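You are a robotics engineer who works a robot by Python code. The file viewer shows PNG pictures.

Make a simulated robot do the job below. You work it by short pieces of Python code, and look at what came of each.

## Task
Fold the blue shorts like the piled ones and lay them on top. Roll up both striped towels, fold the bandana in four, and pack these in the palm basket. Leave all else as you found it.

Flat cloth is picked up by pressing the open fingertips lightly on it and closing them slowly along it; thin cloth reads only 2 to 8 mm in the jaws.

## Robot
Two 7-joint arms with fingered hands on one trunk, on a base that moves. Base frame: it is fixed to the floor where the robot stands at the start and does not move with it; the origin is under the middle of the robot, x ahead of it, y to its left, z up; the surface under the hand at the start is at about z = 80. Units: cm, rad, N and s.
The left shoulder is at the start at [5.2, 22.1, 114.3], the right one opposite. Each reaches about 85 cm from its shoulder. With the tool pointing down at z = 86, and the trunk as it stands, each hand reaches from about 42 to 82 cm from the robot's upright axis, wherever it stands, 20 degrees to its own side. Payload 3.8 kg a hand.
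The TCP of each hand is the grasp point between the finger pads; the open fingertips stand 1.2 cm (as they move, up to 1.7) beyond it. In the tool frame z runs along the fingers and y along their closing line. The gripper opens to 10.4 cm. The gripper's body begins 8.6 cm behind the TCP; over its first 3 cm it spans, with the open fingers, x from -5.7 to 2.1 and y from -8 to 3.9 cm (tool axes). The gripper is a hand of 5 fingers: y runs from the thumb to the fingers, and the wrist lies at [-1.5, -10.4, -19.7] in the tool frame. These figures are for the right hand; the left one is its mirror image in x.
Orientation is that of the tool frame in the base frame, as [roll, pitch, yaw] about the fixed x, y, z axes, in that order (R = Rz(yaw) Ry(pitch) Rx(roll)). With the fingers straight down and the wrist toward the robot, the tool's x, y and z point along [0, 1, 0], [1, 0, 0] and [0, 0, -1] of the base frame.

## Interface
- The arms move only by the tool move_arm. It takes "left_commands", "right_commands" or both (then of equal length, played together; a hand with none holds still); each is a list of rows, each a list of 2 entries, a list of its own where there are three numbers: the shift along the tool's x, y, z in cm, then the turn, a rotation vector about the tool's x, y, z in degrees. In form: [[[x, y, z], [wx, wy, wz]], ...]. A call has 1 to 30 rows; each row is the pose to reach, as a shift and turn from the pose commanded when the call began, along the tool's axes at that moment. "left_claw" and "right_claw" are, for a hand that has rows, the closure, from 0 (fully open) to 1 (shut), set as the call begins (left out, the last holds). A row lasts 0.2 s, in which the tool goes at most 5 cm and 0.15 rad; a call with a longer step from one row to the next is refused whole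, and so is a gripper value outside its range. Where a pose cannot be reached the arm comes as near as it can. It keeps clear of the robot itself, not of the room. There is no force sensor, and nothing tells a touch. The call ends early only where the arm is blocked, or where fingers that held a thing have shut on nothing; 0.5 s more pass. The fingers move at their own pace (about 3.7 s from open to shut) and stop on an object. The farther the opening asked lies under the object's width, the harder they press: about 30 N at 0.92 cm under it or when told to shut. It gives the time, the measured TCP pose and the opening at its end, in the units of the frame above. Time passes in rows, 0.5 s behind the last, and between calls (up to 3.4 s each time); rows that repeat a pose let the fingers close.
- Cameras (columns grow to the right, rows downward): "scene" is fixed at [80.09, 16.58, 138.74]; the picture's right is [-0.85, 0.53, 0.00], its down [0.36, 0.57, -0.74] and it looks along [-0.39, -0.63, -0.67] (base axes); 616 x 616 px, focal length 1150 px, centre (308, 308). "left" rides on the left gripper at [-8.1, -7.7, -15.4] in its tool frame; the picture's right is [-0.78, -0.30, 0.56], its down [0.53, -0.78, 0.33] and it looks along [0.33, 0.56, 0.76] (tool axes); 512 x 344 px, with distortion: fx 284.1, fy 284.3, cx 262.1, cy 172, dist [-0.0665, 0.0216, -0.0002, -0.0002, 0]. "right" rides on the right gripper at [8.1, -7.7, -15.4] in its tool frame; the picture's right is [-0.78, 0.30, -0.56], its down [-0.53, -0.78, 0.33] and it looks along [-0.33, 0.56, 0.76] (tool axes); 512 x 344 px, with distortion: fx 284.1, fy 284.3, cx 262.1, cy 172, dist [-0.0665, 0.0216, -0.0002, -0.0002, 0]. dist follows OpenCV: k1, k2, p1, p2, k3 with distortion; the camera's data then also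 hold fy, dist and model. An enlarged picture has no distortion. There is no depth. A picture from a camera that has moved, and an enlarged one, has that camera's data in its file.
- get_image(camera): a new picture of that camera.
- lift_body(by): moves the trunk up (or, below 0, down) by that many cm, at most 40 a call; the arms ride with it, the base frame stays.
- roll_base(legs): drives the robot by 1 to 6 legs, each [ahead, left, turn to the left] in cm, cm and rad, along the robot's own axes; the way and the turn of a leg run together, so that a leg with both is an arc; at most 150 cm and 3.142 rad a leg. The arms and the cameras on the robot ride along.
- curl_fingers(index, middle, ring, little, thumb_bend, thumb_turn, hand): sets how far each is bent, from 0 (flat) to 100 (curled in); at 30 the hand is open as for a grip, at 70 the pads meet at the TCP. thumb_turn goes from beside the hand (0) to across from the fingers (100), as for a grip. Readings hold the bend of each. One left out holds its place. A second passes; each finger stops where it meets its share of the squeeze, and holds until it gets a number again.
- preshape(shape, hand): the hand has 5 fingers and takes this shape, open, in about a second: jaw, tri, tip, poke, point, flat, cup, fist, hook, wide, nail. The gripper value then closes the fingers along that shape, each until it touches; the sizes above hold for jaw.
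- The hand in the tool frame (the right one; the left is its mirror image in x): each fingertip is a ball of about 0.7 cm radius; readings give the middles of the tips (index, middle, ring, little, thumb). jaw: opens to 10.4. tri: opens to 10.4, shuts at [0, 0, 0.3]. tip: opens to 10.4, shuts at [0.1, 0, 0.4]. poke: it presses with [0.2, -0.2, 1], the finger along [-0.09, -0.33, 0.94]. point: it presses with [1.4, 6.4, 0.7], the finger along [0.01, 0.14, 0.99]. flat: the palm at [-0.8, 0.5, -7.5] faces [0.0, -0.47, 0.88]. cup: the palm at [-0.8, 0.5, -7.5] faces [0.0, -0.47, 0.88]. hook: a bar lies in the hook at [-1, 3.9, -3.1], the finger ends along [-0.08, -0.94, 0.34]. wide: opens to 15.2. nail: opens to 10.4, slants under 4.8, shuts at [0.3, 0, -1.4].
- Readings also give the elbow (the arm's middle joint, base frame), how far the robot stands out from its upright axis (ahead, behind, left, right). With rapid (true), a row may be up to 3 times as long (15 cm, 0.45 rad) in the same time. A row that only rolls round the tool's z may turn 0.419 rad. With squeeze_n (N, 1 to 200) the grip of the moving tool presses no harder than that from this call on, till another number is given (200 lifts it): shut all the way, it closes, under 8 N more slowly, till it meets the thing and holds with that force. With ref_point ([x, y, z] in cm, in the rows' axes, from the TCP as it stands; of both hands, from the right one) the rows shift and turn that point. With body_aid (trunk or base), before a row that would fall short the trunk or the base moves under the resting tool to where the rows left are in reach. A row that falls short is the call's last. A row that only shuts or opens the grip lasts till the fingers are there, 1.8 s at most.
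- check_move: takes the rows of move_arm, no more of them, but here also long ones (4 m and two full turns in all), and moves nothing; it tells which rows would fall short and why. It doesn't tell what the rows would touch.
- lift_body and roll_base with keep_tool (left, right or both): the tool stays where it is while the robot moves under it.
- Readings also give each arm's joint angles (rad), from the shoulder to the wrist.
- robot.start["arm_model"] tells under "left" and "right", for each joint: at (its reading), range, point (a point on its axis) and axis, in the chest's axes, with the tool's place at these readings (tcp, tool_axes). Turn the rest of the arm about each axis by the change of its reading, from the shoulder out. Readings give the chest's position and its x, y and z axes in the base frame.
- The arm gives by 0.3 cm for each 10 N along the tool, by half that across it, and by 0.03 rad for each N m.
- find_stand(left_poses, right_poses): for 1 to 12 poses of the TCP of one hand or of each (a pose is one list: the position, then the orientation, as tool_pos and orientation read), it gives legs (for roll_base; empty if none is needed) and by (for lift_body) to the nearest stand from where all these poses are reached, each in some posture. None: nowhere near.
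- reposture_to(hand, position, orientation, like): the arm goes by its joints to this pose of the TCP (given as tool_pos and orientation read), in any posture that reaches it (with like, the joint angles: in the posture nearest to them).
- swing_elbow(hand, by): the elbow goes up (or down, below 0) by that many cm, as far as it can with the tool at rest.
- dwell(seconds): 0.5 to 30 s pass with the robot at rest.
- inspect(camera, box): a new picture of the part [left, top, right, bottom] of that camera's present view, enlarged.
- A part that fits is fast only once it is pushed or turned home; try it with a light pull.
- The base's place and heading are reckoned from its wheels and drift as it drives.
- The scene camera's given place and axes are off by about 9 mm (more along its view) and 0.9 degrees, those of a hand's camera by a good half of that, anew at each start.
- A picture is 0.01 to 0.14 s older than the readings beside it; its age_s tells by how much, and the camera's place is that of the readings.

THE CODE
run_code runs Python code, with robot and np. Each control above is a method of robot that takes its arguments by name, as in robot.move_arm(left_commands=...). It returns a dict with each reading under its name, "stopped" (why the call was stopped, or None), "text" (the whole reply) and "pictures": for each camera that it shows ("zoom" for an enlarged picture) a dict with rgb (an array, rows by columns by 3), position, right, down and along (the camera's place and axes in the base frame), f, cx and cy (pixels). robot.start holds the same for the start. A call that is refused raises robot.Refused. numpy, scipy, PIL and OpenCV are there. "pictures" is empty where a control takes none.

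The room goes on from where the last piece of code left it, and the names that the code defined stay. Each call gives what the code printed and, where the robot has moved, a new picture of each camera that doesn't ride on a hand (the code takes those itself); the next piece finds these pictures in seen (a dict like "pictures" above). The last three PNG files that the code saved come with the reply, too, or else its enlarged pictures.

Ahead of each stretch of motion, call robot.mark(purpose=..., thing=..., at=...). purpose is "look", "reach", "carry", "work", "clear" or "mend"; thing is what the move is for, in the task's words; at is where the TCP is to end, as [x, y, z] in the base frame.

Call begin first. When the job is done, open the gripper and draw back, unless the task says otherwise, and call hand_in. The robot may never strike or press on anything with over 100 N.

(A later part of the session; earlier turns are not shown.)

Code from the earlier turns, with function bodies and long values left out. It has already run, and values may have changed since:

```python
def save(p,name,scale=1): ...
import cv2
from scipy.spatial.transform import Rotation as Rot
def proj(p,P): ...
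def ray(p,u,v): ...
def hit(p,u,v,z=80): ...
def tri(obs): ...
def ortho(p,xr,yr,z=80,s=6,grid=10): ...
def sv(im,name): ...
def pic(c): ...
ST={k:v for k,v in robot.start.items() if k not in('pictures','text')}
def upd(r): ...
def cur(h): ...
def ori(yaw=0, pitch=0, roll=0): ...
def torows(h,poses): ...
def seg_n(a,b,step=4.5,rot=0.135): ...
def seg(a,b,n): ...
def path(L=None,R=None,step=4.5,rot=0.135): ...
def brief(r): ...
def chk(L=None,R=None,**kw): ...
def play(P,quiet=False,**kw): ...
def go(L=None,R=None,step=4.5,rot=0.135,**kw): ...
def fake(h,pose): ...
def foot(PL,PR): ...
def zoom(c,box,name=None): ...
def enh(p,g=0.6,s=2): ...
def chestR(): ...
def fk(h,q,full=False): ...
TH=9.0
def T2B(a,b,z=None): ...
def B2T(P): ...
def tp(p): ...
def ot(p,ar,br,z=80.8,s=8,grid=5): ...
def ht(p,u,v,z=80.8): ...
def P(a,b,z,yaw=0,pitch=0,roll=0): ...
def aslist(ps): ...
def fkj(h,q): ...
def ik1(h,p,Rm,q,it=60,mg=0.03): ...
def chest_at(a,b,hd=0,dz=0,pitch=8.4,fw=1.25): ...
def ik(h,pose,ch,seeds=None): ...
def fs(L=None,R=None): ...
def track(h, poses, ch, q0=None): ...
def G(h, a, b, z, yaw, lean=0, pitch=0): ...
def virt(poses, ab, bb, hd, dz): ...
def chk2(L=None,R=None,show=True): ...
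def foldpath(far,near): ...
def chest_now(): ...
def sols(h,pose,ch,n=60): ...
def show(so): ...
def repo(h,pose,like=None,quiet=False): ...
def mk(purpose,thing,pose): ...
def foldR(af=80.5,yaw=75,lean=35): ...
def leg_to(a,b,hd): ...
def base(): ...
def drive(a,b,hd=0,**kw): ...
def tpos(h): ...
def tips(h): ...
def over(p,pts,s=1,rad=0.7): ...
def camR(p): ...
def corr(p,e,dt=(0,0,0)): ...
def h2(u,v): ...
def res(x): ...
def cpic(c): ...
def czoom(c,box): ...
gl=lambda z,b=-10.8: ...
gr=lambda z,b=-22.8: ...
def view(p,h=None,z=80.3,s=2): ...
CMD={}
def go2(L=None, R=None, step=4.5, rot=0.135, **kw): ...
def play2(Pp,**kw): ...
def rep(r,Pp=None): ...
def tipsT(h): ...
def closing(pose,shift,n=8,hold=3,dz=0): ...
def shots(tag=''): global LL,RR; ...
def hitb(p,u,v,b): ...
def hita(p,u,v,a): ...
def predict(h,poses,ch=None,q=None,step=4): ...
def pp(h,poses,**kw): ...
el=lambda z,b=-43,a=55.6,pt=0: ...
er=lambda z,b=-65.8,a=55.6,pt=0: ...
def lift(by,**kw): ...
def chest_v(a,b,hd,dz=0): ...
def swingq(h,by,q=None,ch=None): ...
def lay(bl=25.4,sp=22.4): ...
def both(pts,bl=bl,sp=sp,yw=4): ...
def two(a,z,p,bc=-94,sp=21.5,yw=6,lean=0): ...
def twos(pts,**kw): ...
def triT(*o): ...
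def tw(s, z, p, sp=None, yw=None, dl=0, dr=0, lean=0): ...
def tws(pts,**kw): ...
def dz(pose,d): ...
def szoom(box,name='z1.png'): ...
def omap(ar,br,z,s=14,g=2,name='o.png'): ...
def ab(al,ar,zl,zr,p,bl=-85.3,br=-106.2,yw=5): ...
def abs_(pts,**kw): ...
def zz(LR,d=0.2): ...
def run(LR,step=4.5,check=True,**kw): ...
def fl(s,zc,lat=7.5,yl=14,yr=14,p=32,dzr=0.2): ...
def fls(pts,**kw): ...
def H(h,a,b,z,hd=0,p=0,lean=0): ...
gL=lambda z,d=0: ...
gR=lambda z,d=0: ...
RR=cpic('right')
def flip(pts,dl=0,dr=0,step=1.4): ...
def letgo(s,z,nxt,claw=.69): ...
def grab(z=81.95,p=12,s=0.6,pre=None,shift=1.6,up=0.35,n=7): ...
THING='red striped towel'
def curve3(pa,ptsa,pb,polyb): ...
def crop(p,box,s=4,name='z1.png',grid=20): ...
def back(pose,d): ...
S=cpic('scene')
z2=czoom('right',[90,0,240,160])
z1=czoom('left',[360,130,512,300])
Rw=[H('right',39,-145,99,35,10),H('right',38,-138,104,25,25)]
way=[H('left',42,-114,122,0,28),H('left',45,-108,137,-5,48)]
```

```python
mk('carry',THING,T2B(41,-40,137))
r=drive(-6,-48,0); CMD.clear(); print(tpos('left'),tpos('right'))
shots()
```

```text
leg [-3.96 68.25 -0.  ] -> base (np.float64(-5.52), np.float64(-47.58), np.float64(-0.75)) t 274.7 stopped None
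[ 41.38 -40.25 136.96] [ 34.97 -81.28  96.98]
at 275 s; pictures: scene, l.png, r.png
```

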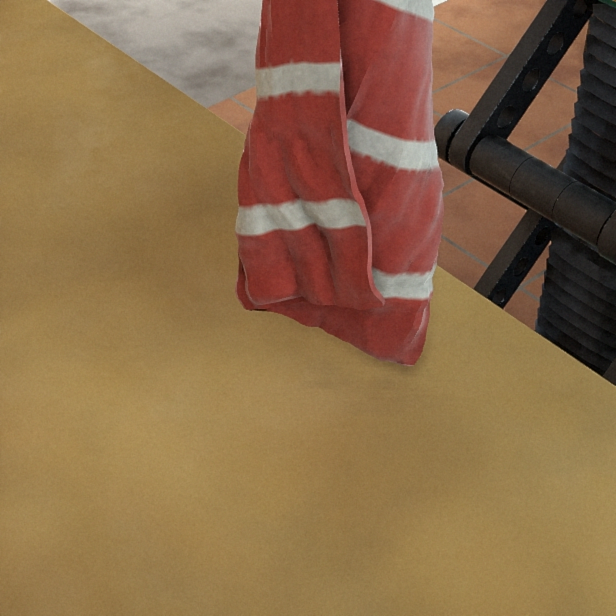

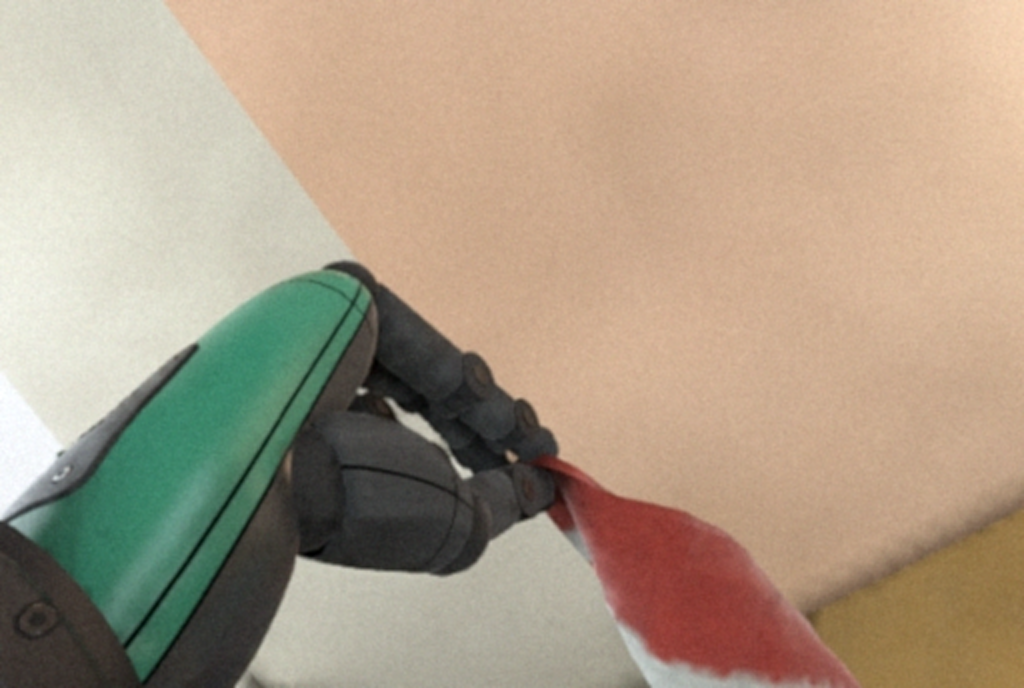

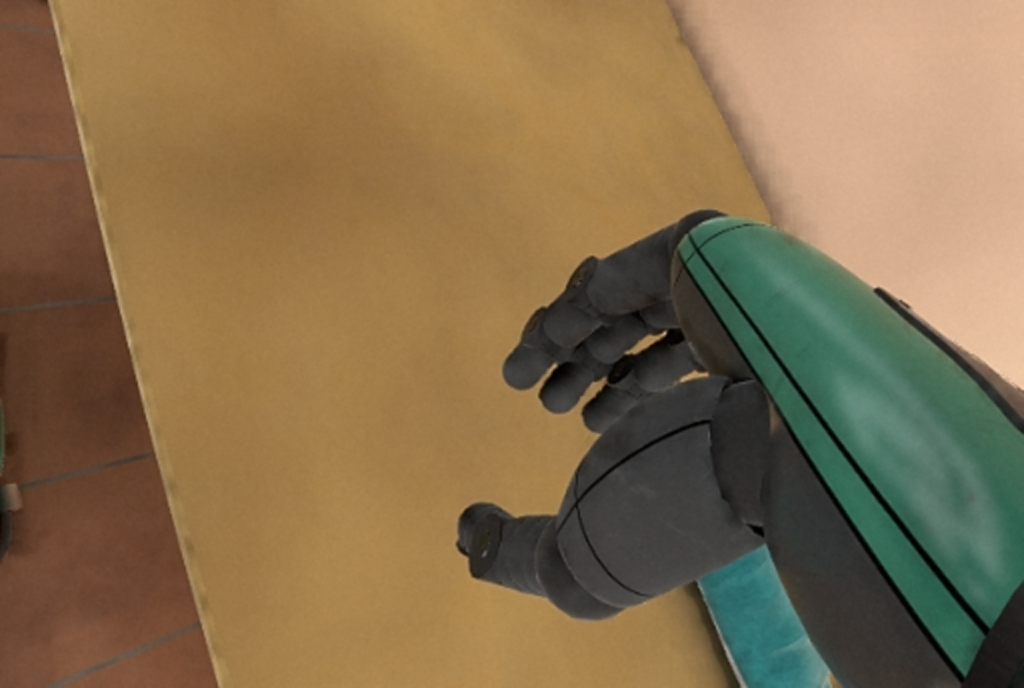

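```python
Rw=[H('right',39,-73,106,58,22),H('right',41,-64,117,70,45)]
pp('right',Rw)
mk('reach',THING,Rw[-1])
r=run((None,Rw),step=4)
shots(); C1=RR
z2=czoom('right',[90,0,330,240]); sv(enh(z2,0.8,1.3),'z2.png')
```

```text
right [([0, -99, 117], True), ([6, -98, 117], True)] q [ 1.57  1.41 -1.23  1.94  2.77 -0.77 -1.11]
t 277.9
  left [ 41.37 -40.33 136.97]  w 0.0 elbowT [ 17.  -6. 130.] bend [68.0, 73.0, 72.0, 72.0, 71.0, 100.0]
  right [ 40.99 -64.08 117.03] err [-0.01 -0.08  0.03] 0.2deg w 4.01 elbowT [  6. -98. 116.] bend [55.0, 55.0, 55.0, 55.0, 55.0, 100.0]
at 280 s; pictures: scene, l.png, r.png, z2.png
```

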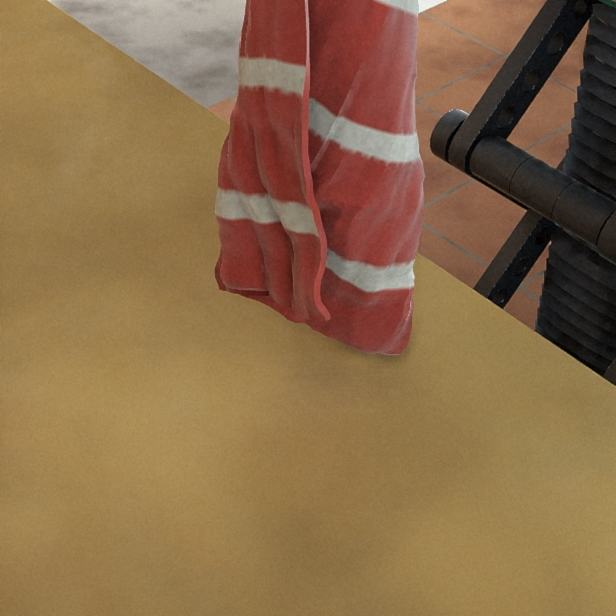

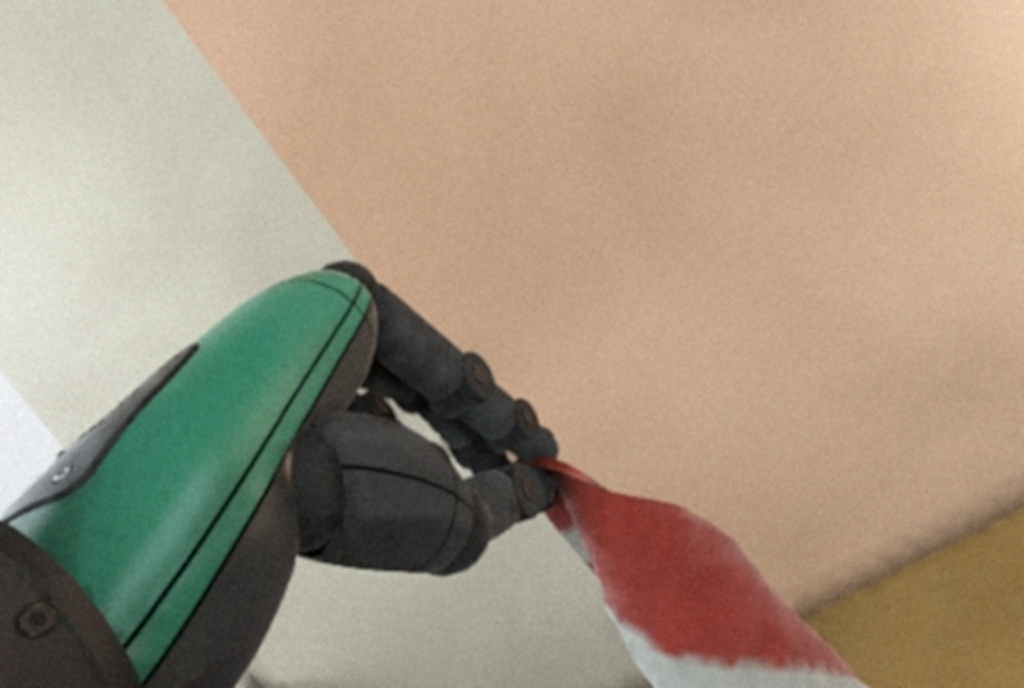

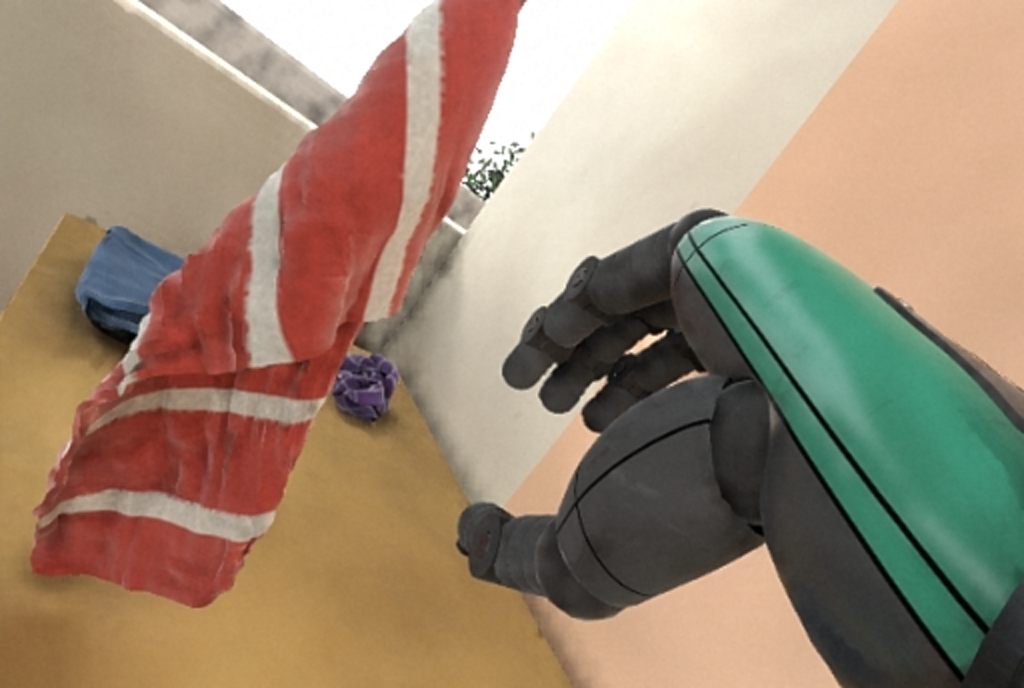

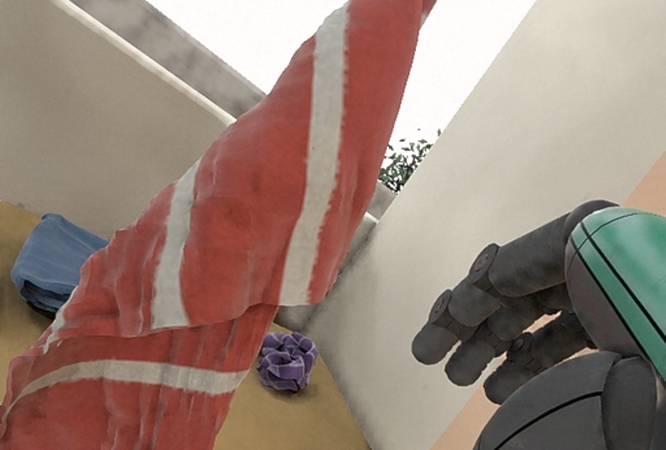

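```python
way=[H('left',42,-39,137,-55,45),H('left',42,-38,136,-105,42)]
way2=[H('left',42,-38,130,-110,42)]
pp('left',way+way2); chk2(way+way2,None)
```

```text
left [([15, -1, 122], True), ([24, -12, 123], True), ([24, -11, 119], True)] q [ 1.73  0.62 -0.89  1.1   2.62 -1.64 -0.95]
every row is in reach
at 283 s; pictures: scene
```

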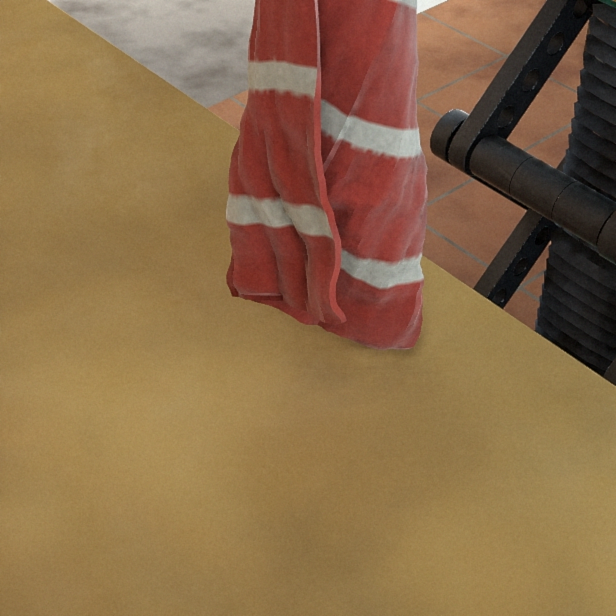

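```python
mk('work',THING,way[-1])
r=run((way,None),step=3)
shots()
```

```text
t 287.3
  left [ 42.06 -38.01 136.06] err [ 0.06 -0.01  0.06] 0.2deg w 0.0 elbowT [ 25. -12. 122.] bend [69.0, 73.0, 72.0, 72.0, 72.0, 100.0]
  right [ 41.   -64.05 116.99] err [ 0.   -0.05 -0.01] 0.3deg w 4.01 elbowT [  6. -98. 116.] bend [55.0, 55.0, 55.0, 55.0, 55.0, 100.0]
at 288 s; pictures: scene, l.png, r.png
```

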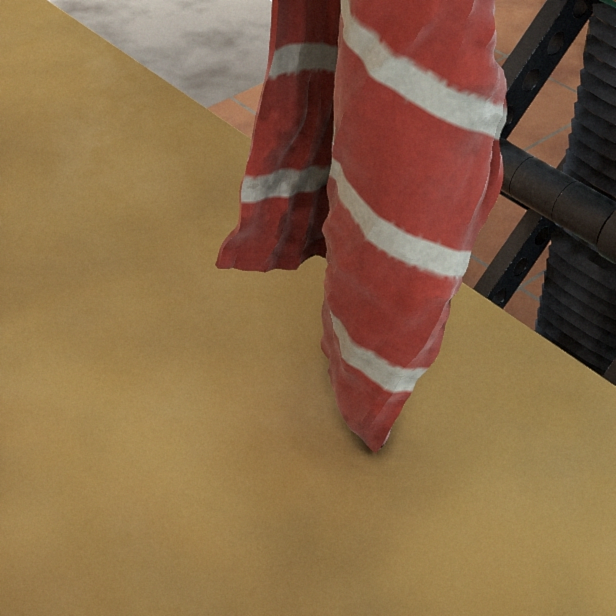

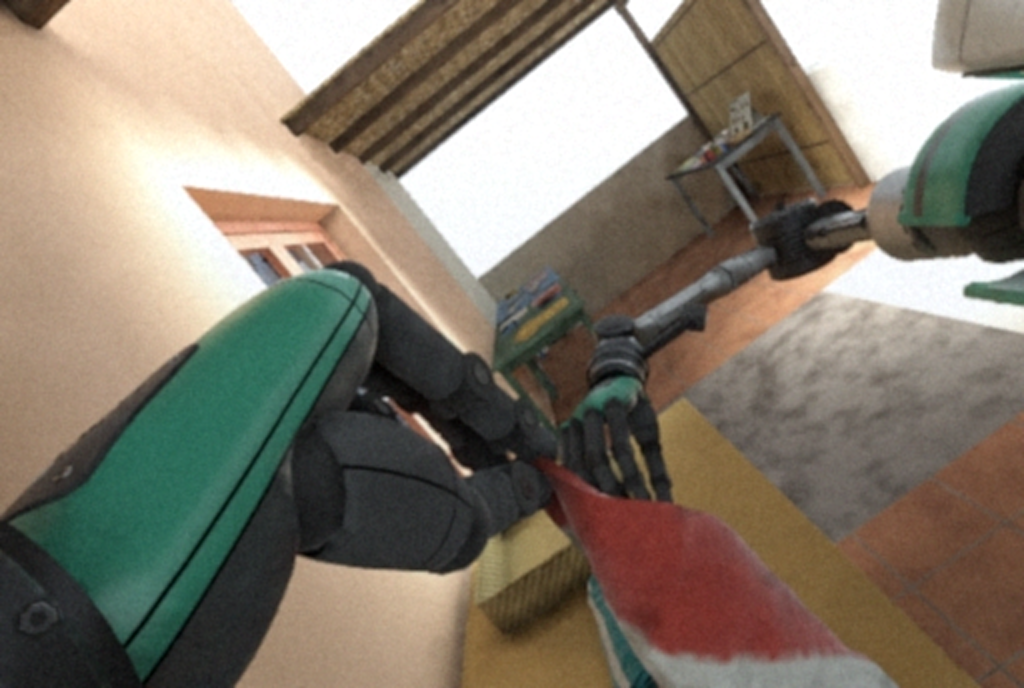

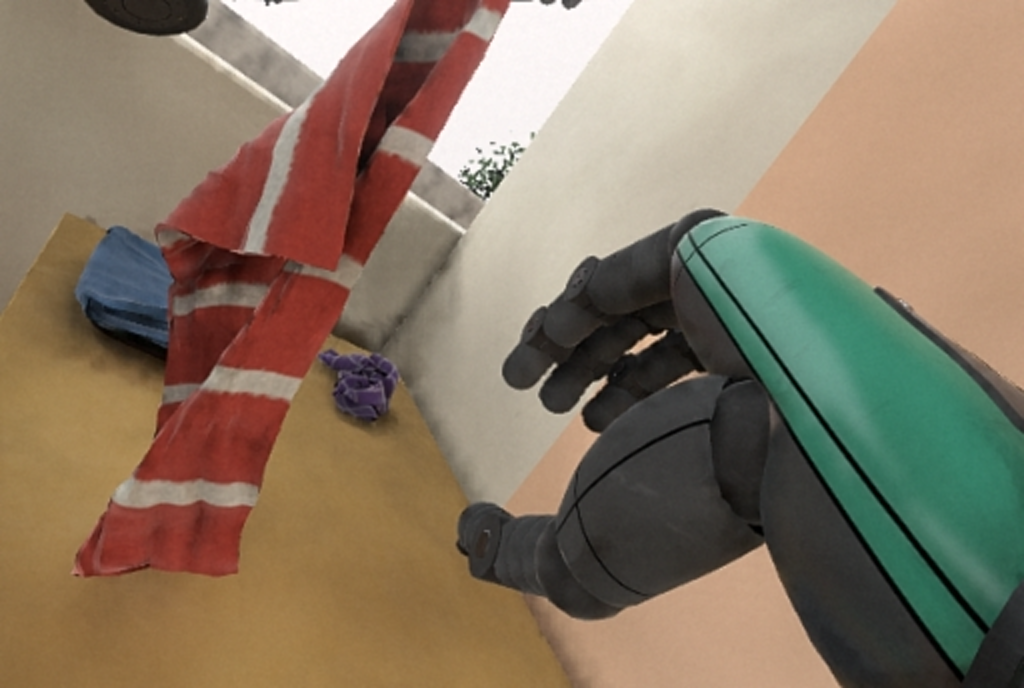

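```python
D1=cpic('right'); S=cpic('scene'); sv(view(D1),'r.png'); sv(S['rgb'],'s.png'); print(ST['time'] if 'time' in ST else '')
```

```text
287.3
at 292 s; pictures: r.png, s.png
```

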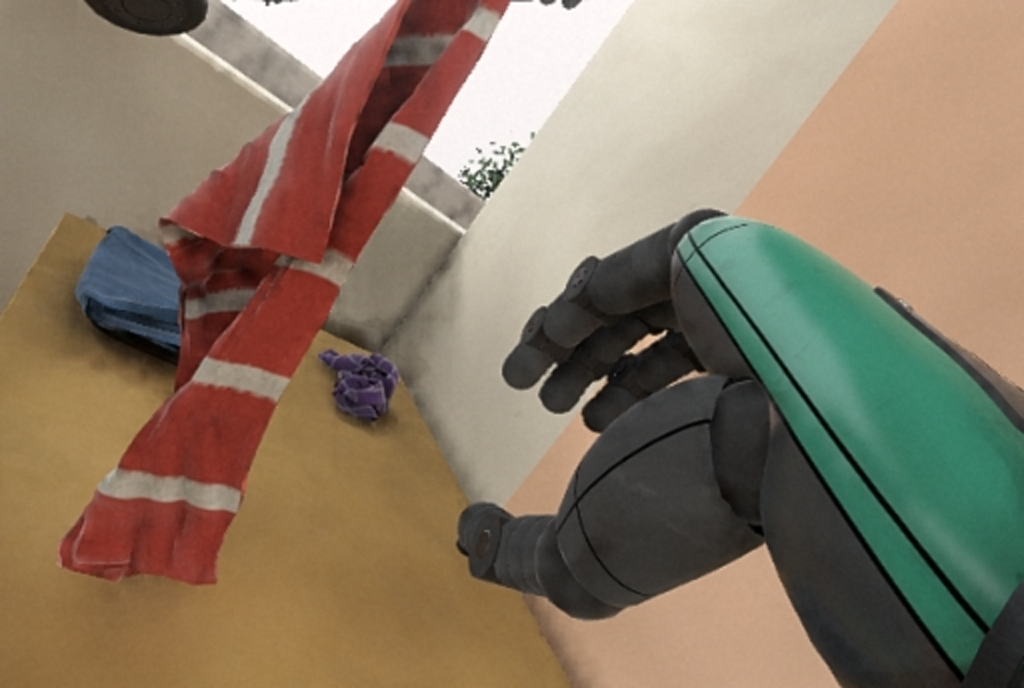

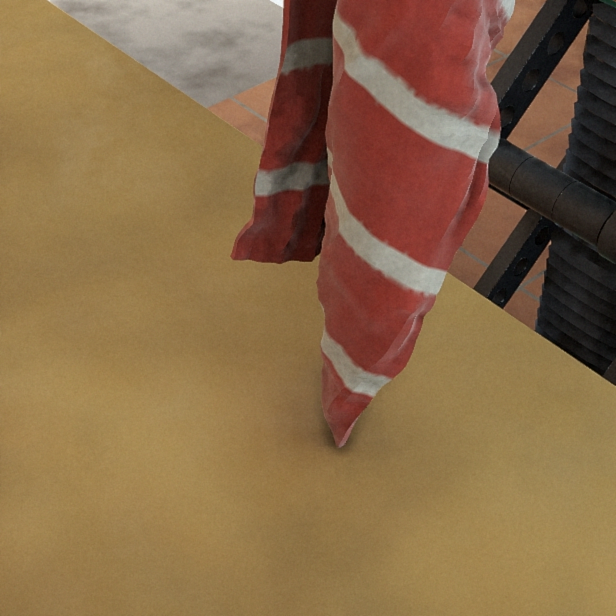

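```python
def rayT(p,u,v):
    o=np.array(p['position']); X=hitb(p,*h2(u,v),B2T(o)[1]+20) 
    return o,X
for b in (-52,-50,-48,-46,-44,-42):
    X=hitb(D1,*h2(322,263),b); Y=hitb(D1,*h2(250,245),b)
    print(b,X,Y)
```

```text
-52 [ 36.8 -52.  116.4] [ 34.  -52.  115.6]
-50 [ 37.5 -50.  115.9] [ 34.4 -50.  115. ]
-48 [ 38.2 -48.  115.4] [ 34.9 -48.  114.5]
-46 [ 38.9 -46.  114.9] [ 35.3 -46.  113.9]
-44 [ 39.6 -44.  114.4] [ 35.8 -44.  113.4]
-42 [ 40.2 -42.  113.9] [ 36.2 -42.  112.8]
at 292 s; pictures: none, as the robot has not moved
```

```python
def axT(pose): 
    M=(Rot.from_euler('z',-TH,degrees=True)*pose[1]).as_matrix(); return M.T.round(2)
pre=H('right',46.5,-56,115.5,40,0,-70); print(axT(pre))
Rw=[H('right',44,-61,116.5,55,22,-35),pre]
pp('right',Rw+[H('right',38,-46,112,40,0,-70)]); chk2([H('left',42,-38,133,-112,42),H('left',42,-38,131,-118,42)],Rw)
pp('left',[H('left',42,-38,133,-112,42),H('left',42,-38,131,-118,42)])
```

```text
[[-0.22  0.26  0.94]
 [ 0.77  0.64  0.  ]
 [-0.6   0.72 -0.34]]
right [([16, -93, 118], True), ([20, -89, 117], True), ([19, -91, 116], True)] q [ 1.63  0.88 -1.47  1.78  2.65 -0.78  0.17]
every row is in reach
left [([26, -13, 121], True), ([26, -15, 121], True)] q [ 1.77  0.46 -0.82  0.89  2.59 -1.84 -0.97]
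at 295 s; pictures: scene
```

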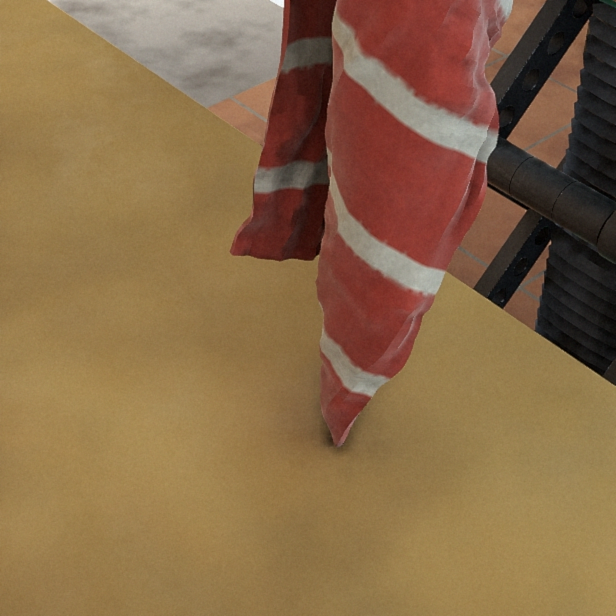

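```python
mk('reach',THING,T2B(38,-46,114))
Lw=[H('left',42,-38,135,-113,42),H('left',42,-38,133,-118,42)]
r=run((Lw,Rw),step=3,right_claw=.5)
shots(); E1=RR
```

```text
t 298.0
  left [ 42.04 -37.99 133.07] err [0.04 0.01 0.07] 0.2deg w 0.0 elbowT [ 26. -16. 122.] bend [69.0, 73.0, 72.0, 72.0, 72.0, 100.0]
  right [ 46.52 -56.05 115.49] err [ 0.02 -0.05 -0.01] 0.3deg w 5.02 elbowT [ 21. -89. 113.] bend [50.0, 50.0, 50.0, 50.0, 53.0, 100.0]
at 299 s; pictures: scene, l.png, r.png
```

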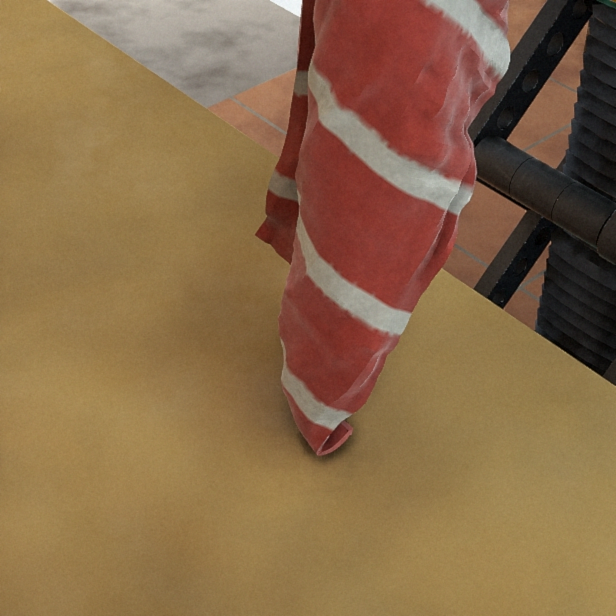

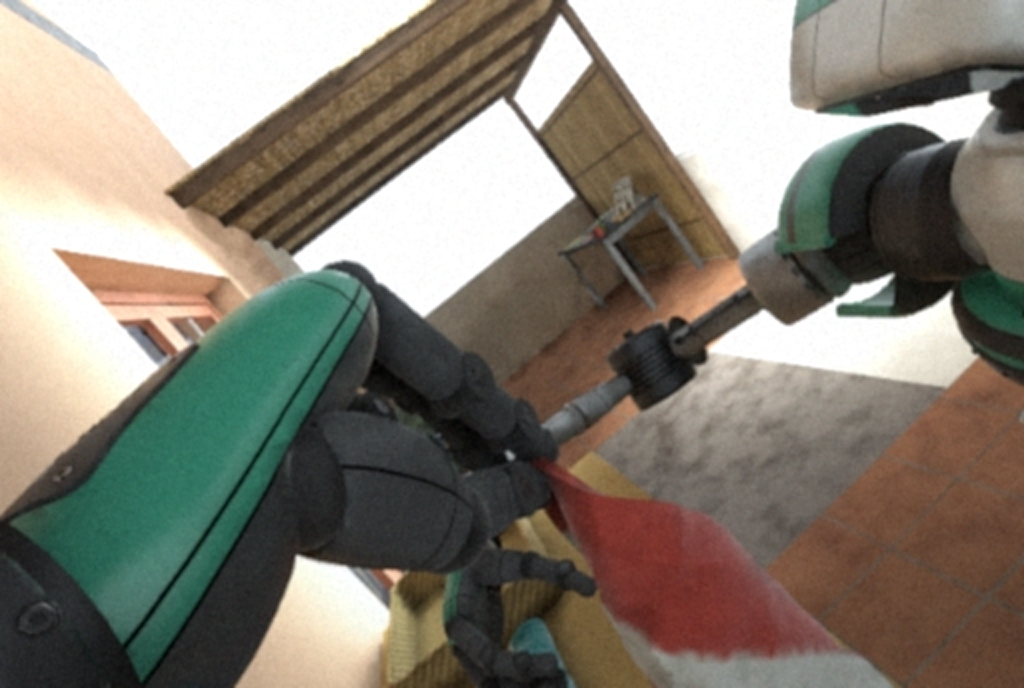

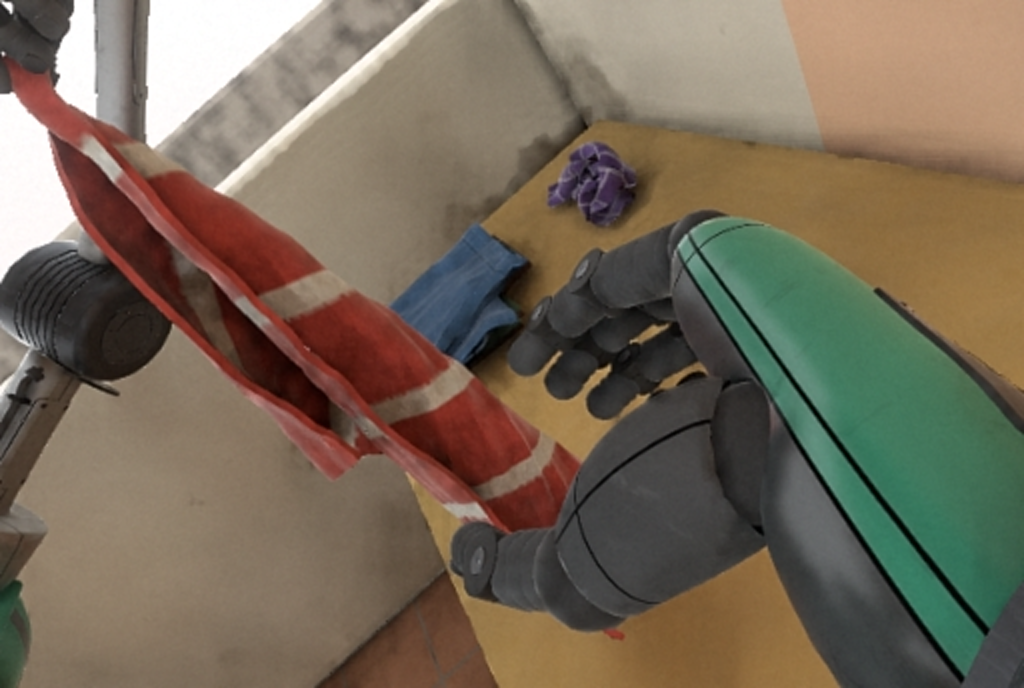

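```python
E1=cpic('right'); sv(view(E1),'r.png'); z2=czoom('right',[110,160,260,290]); sv(enh(z2,0.8,1.3),'z2.png')
print(B2T(np.array(E1['position'])))
for b in (-52,-50,-48,-46,-44,-42):
    X=hitb(E1,*h2(332,478),b); print(b,X,np.linalg.norm(X-tpos('left')).round(1))
print(proj(E1,cur('left')[0])*2)
```

```text
[ 48.13770215 -69.34848609 127.83862571]
-52 [ 40.6 -52.  117. ] 21.4
-50 [ 39.7 -50.  115.7] 21.2
-48 [ 38.8 -48.  114.5] 21.3
-46 [ 38.  -46.  113.2] 21.8
-44 [ 37.1 -44.  112. ] 22.5
-42 [ 36.2 -42.  110.7] 23.5
[32.84232289 58.62841392]
at 299 s; pictures: r.png, z2.png
```

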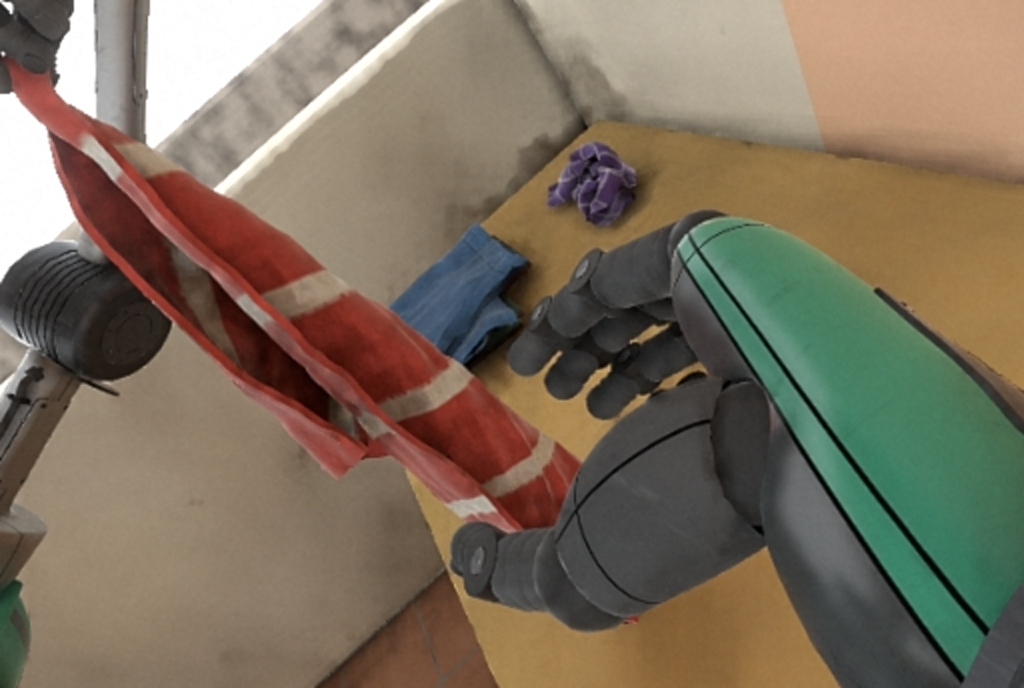

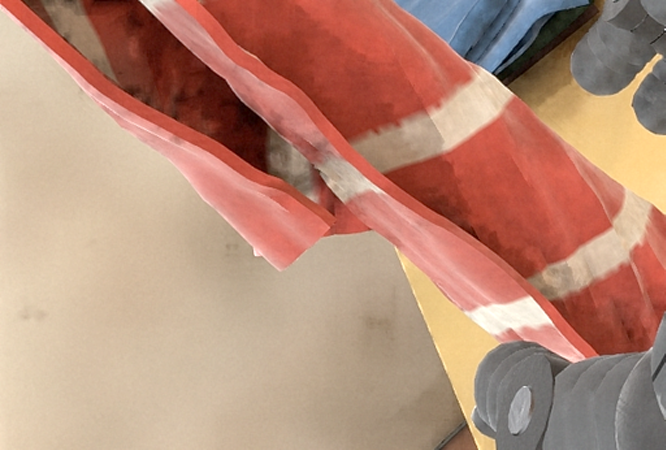

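```python
p2=H('right',42,-54,115,28,0,-70)
r=run((None,[p2]),step=2)
E2=cpic('right'); sv(view(E2),'r.png'); z2=czoom('right',[150,160,300,290]); sv(enh(z2,0.8,1.3),'z2.png')
```

```text
t 300.5
  left [ 42.08 -38.01 133.02] err [ 0.08 -0.01  0.02] 0.2deg w 0.0 elbowT [ 26. -16. 122.] bend [69.0, 73.0, 72.0, 72.0, 72.0, 100.0]
  right [ 41.99 -54.06 115.  ] err [-0.01 -0.06  0.  ] 0.2deg w 5.02 elbowT [ 15. -94. 113.] bend [50.0, 50.0, 50.0, 50.0, 53.0, 100.0]
at 301 s; pictures: scene, r.png, z2.png
```

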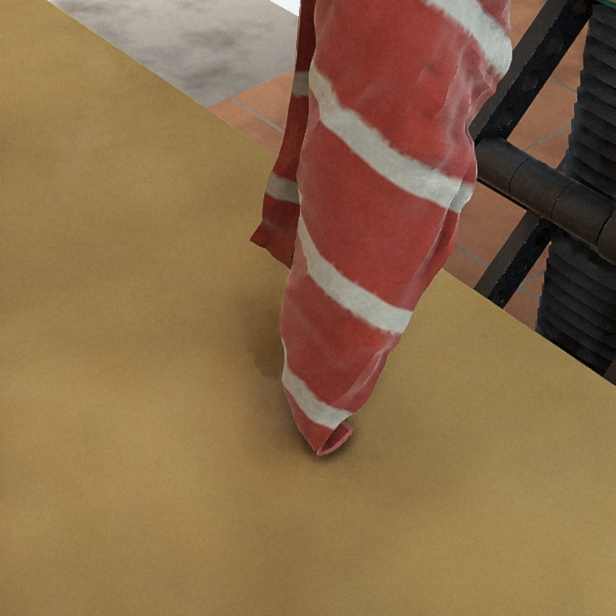

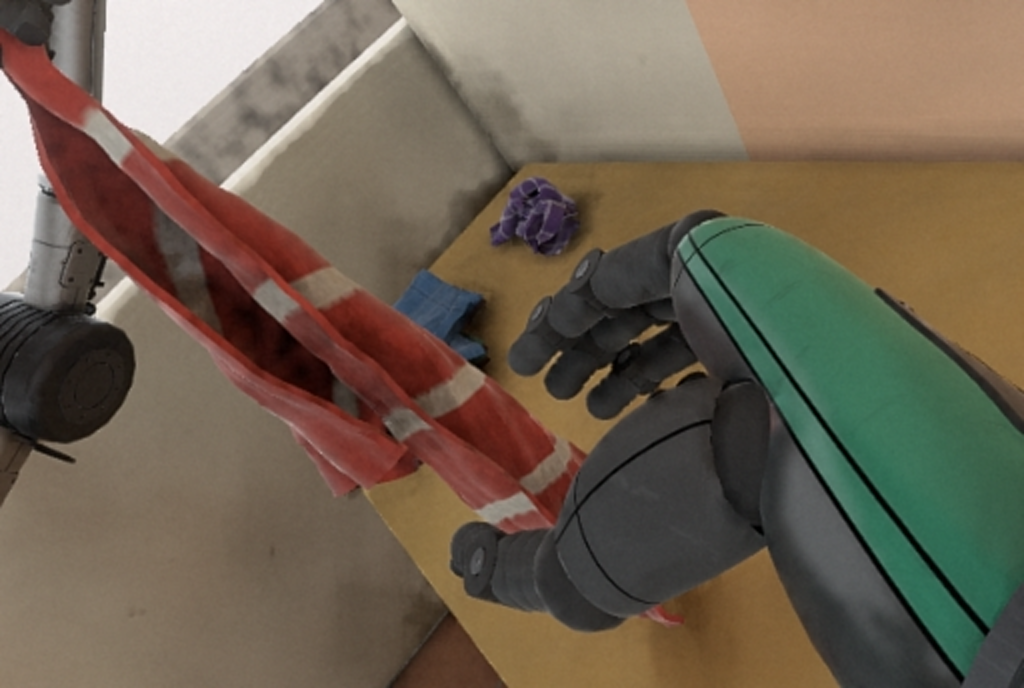

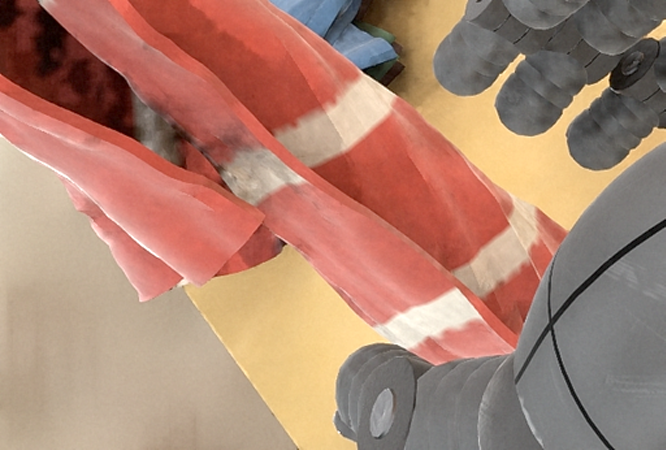

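```python
crop(E1,[220,340,460,520],3,'z1.png'); crop(E2,[240,340,480,520],3,'z2.png')
print('corner',triT((E1,368,448),(E2,408,447)))
print('inner s3',triT((E1,393,428),(E2,432,427)))
print('bulge',triT((E1,335,477),(E2,370,488)))
print('edge'); curve3(E2,[(385,432),(350,412),(300,390),(250,362),(200,322),(150,280)],E1,[(50,130),(80,220),(125,272),(170,315),(240,375),(280,397),(320,422),(368,448)])
```

```text
corner (array([ 39.16, -42.96, 111.09]), array([0.09, 0.09]))
inner s3 (array([ 40.69, -42.32, 110.44]), array([0.18, 0.18]))
bulge (array([ 36.25, -41.76, 110.42]), array([0.08, 0.08]))
edge
(385, 432) -> [348. 437.] [ 39.  -43.  112.6] 0.01
(350, 412) -> [313. 418.] [ 38.8 -43.1 114.8] 0.02
(300, 390) -> [272. 392.] [ 38.1 -41.8 116.8] 0.02
(250, 362) -> [228. 365.] [ 37.7 -41.1 119.1] 0.0
(200, 322) -> [185. 328.] [ 37.7 -40.6 121.7] 0.0
(150, 280) -> [142. 288.] [ 37.8 -40.  124.2] 0.0
at 301 s; pictures: z1.png, z2.png
```

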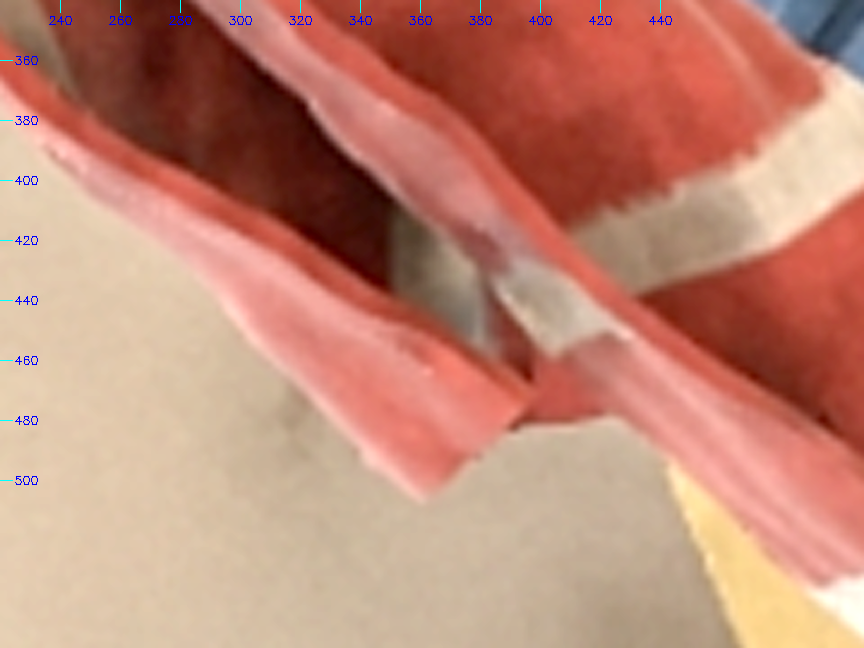

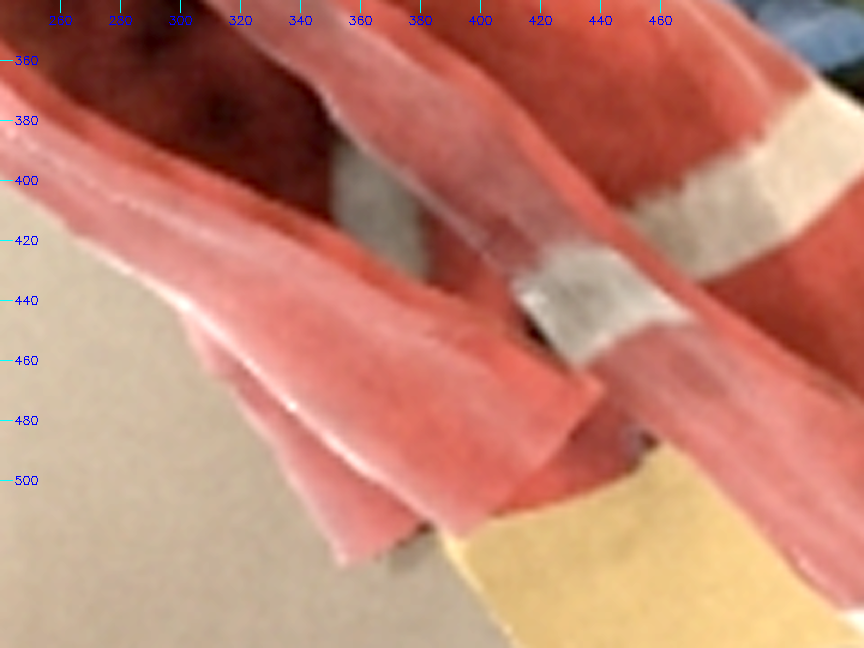

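```python
gp=H('right',36.6,-43.05,113.3,50,0,-70)
pp('right',[back(gp,5.5),gp])
r=run((None,[back(gp,5.5)]),step=2,right_claw=.67)
E3=cpic('right'); im=view(E3)
def trace(im,p,h,poses,col=(0,255,0)):
    c=cur(h); T=c[1].inv().apply(tips(h)-c[0])
    for ps in poses:
        for X in (ps[0]+ps[1].apply(T))[[0,1,2,4]]:
            u=(proj(p,X)+0.5)*2; cv2.circle(im,(int(u[0]),int(u[1])),3,col,1)
    return im
sv(trace(im,E3,'right',[back(gp,d) for d in (5.5,4,2.5,1,0)]),'r.png')
print((proj(E3,T2B(39.16,-42.96,111.09))+.5)*2)
```

```text
right [([23, -86, 112], True), ([22, -87, 111], True)] q [ 1.44  0.69 -1.18  1.66  2.45 -1.    0.28]
t 303.5
  left [ 42.02 -38.09 133.06] err [ 0.02 -0.09  0.06] 0.2deg w 0.0 elbowT [ 26. -16. 122.] bend [69.0, 73.0, 72.0, 72.0, 72.0, 100.0]
  right [ 40.55 -46.48 115.18] err [-0.01 -0.1  -0.  ] 0.2deg w 3.35 elbowT [ 23. -86. 112.] bend [58.0, 57.0, 57.0, 57.0, 57.0, 100.0]
[527.61870473 464.49620227]
at 304 s; pictures: scene, r.png
```

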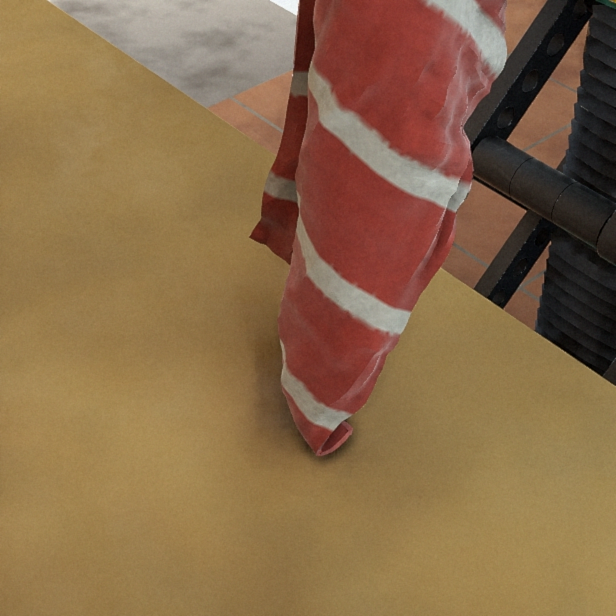

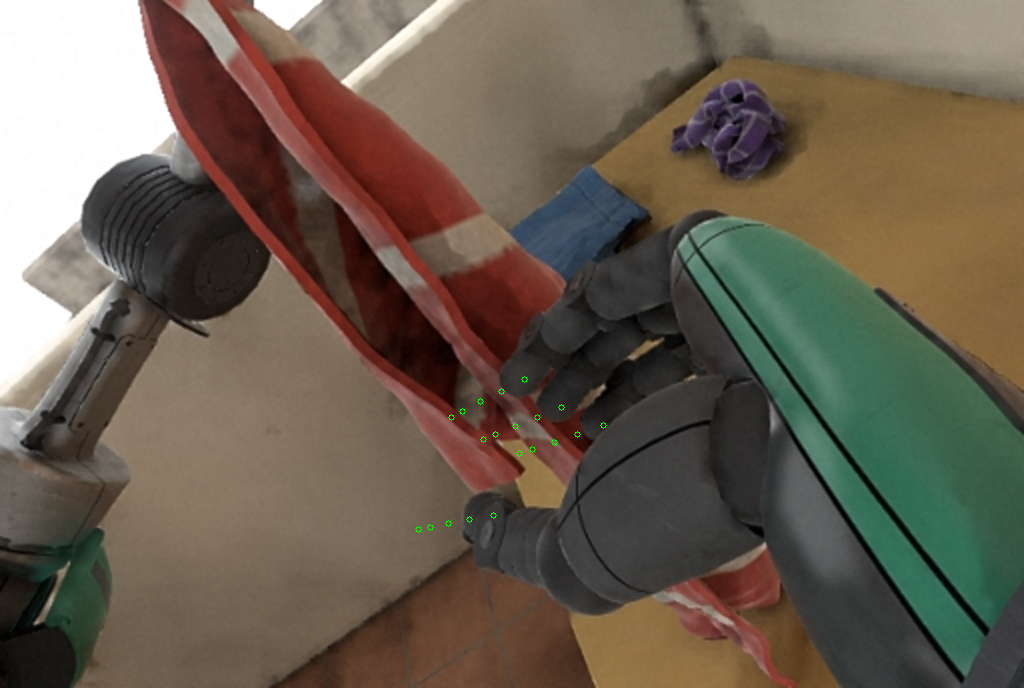

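```python
def curveP(pa,ptsa,pb,polyb):
    polyb=np.array(polyb,float); dense=np.vstack([np.linspace(polyb[i],polyb[i+1],25) for i in range(len(polyb)-1)]); out=[]
    for u,v in ptsa:
        best=min((tri([(pa,*h2(u,v)),(pb,*h2(*q))]) for q in dense),key=lambda t:t[1][0]); out.append(B2T(best[0]))
    return np.array(out)
crop(E3,[360,230,620,510],3,'z1.png',grid=1000)
inner=curveP(E3,[(410,258),(440,293),(470,338),(500,372),(530,405),(560,440)],E2,[(200,210),(250,258),(300,300),(335,335),(370,362),(400,395),(435,425),(480,455),(520,490)])
print(inner.round(1))
c=cur('right'); T_=c[1].inv().apply(tips('right')-c[0])
for d in (5.5,4,3,2,1,0):
    ps=back(gp,d); print(d,[B2T(x).round(1).tolist() for x in (ps[0]+ps[1].apply(T_))[[0,1,2,4]]])
```

```text
[[ 41.2 -41.3 120.4]
 [ 41.2 -41.6 118.9]
 [ 41.  -42.7 117.4]
 [ 41.1 -43.4 115.9]
 [ 40.9 -42.5 113.1]
 [ 40.8 -42.9 111. ]]
5.5 [[41.7, -44.1, 115.6], [42.1, -44.5, 114.0], [42.8, -45.1, 112.6], [38.8, -47.8, 115.1]]
4 [[40.6, -43.2, 115.1], [41.0, -43.6, 113.4], [41.8, -44.2, 112.1], [37.8, -46.9, 114.6]]
3 [[39.9, -42.6, 114.8], [40.3, -43.0, 113.1], [41.0, -43.6, 111.7], [37.0, -46.3, 114.3]]
2 [[39.2, -42.0, 114.4], [39.5, -42.4, 112.8], [40.3, -43.0, 111.4], [36.3, -45.7, 113.9]]
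1 [[38.5, -41.4, 114.1], [38.8, -41.8, 112.4], [39.6, -42.4, 111.0], [35.6, -45.1, 113.6]]
0 [[37.7, -40.8, 113.8], [38.1, -41.2, 112.1], [38.9, -41.8, 110.7], [34.9, -44.5, 113.2]]
at 304 s; pictures: z1.png
```

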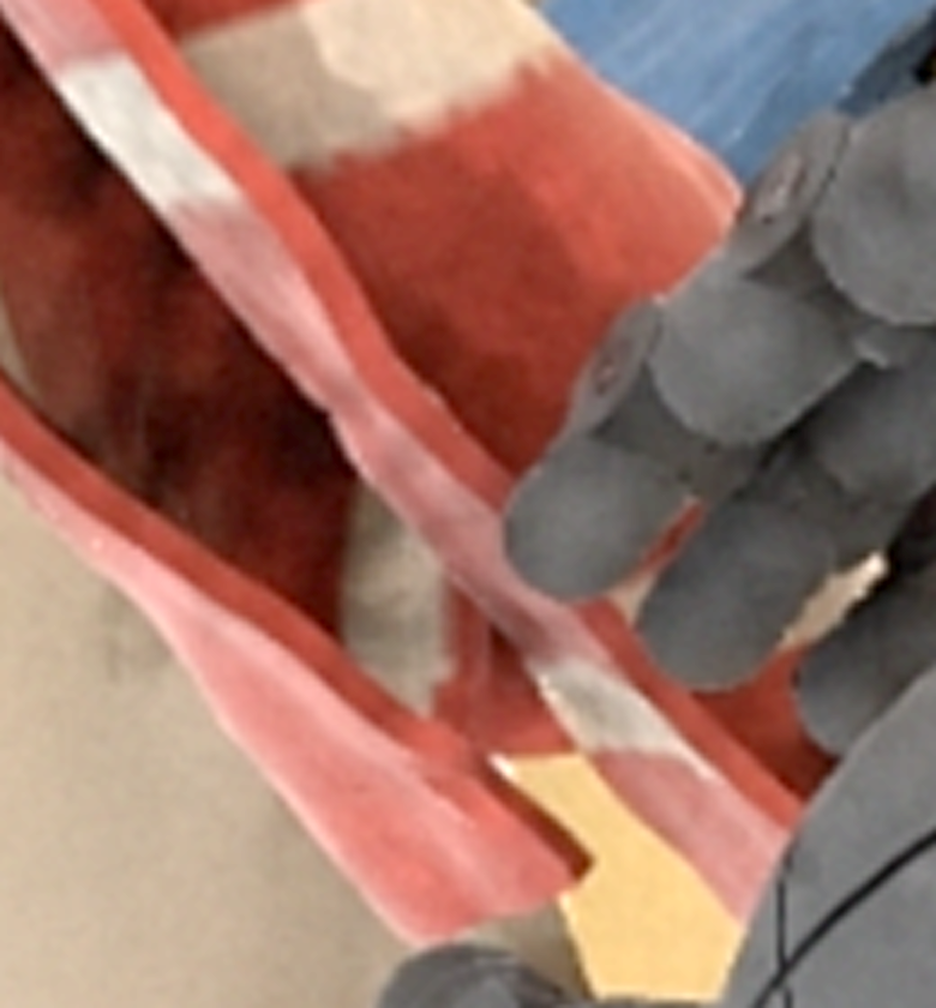

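```python
def sh(pose,da=0,db=0,dz_=0): return (pose[0]+T2B(da,db,dz_)-T2B(0,0,0),pose[1])
way=[sh(back(gp,4.6),-0.8,-0.55),sh(back(gp,3),-0.15,0),gp]
r=run((None,way),step=0.9)
E4=cpic('right'); sv(view(E4),'r.png'); z2=czoom('right',[190,150,340,290]); sv(enh(z2,0.8,1.3),'z2.png')
```

```text
t 307.4
  left [ 42.05 -38.   133.04] err [0.05 0.   0.04] 0.2deg w 0.0 elbowT [ 26. -16. 122.] bend [69.0, 73.0, 72.0, 72.0, 72.0, 100.0]
  right [ 36.67 -43.11 113.3 ] err [ 0.07 -0.06  0.  ] 0.1deg w 3.42 elbowT [ 22. -87. 112.] bend [56.0, 57.0, 57.0, 57.0, 57.0, 100.0]
at 308 s; pictures: scene, r.png, z2.png
```

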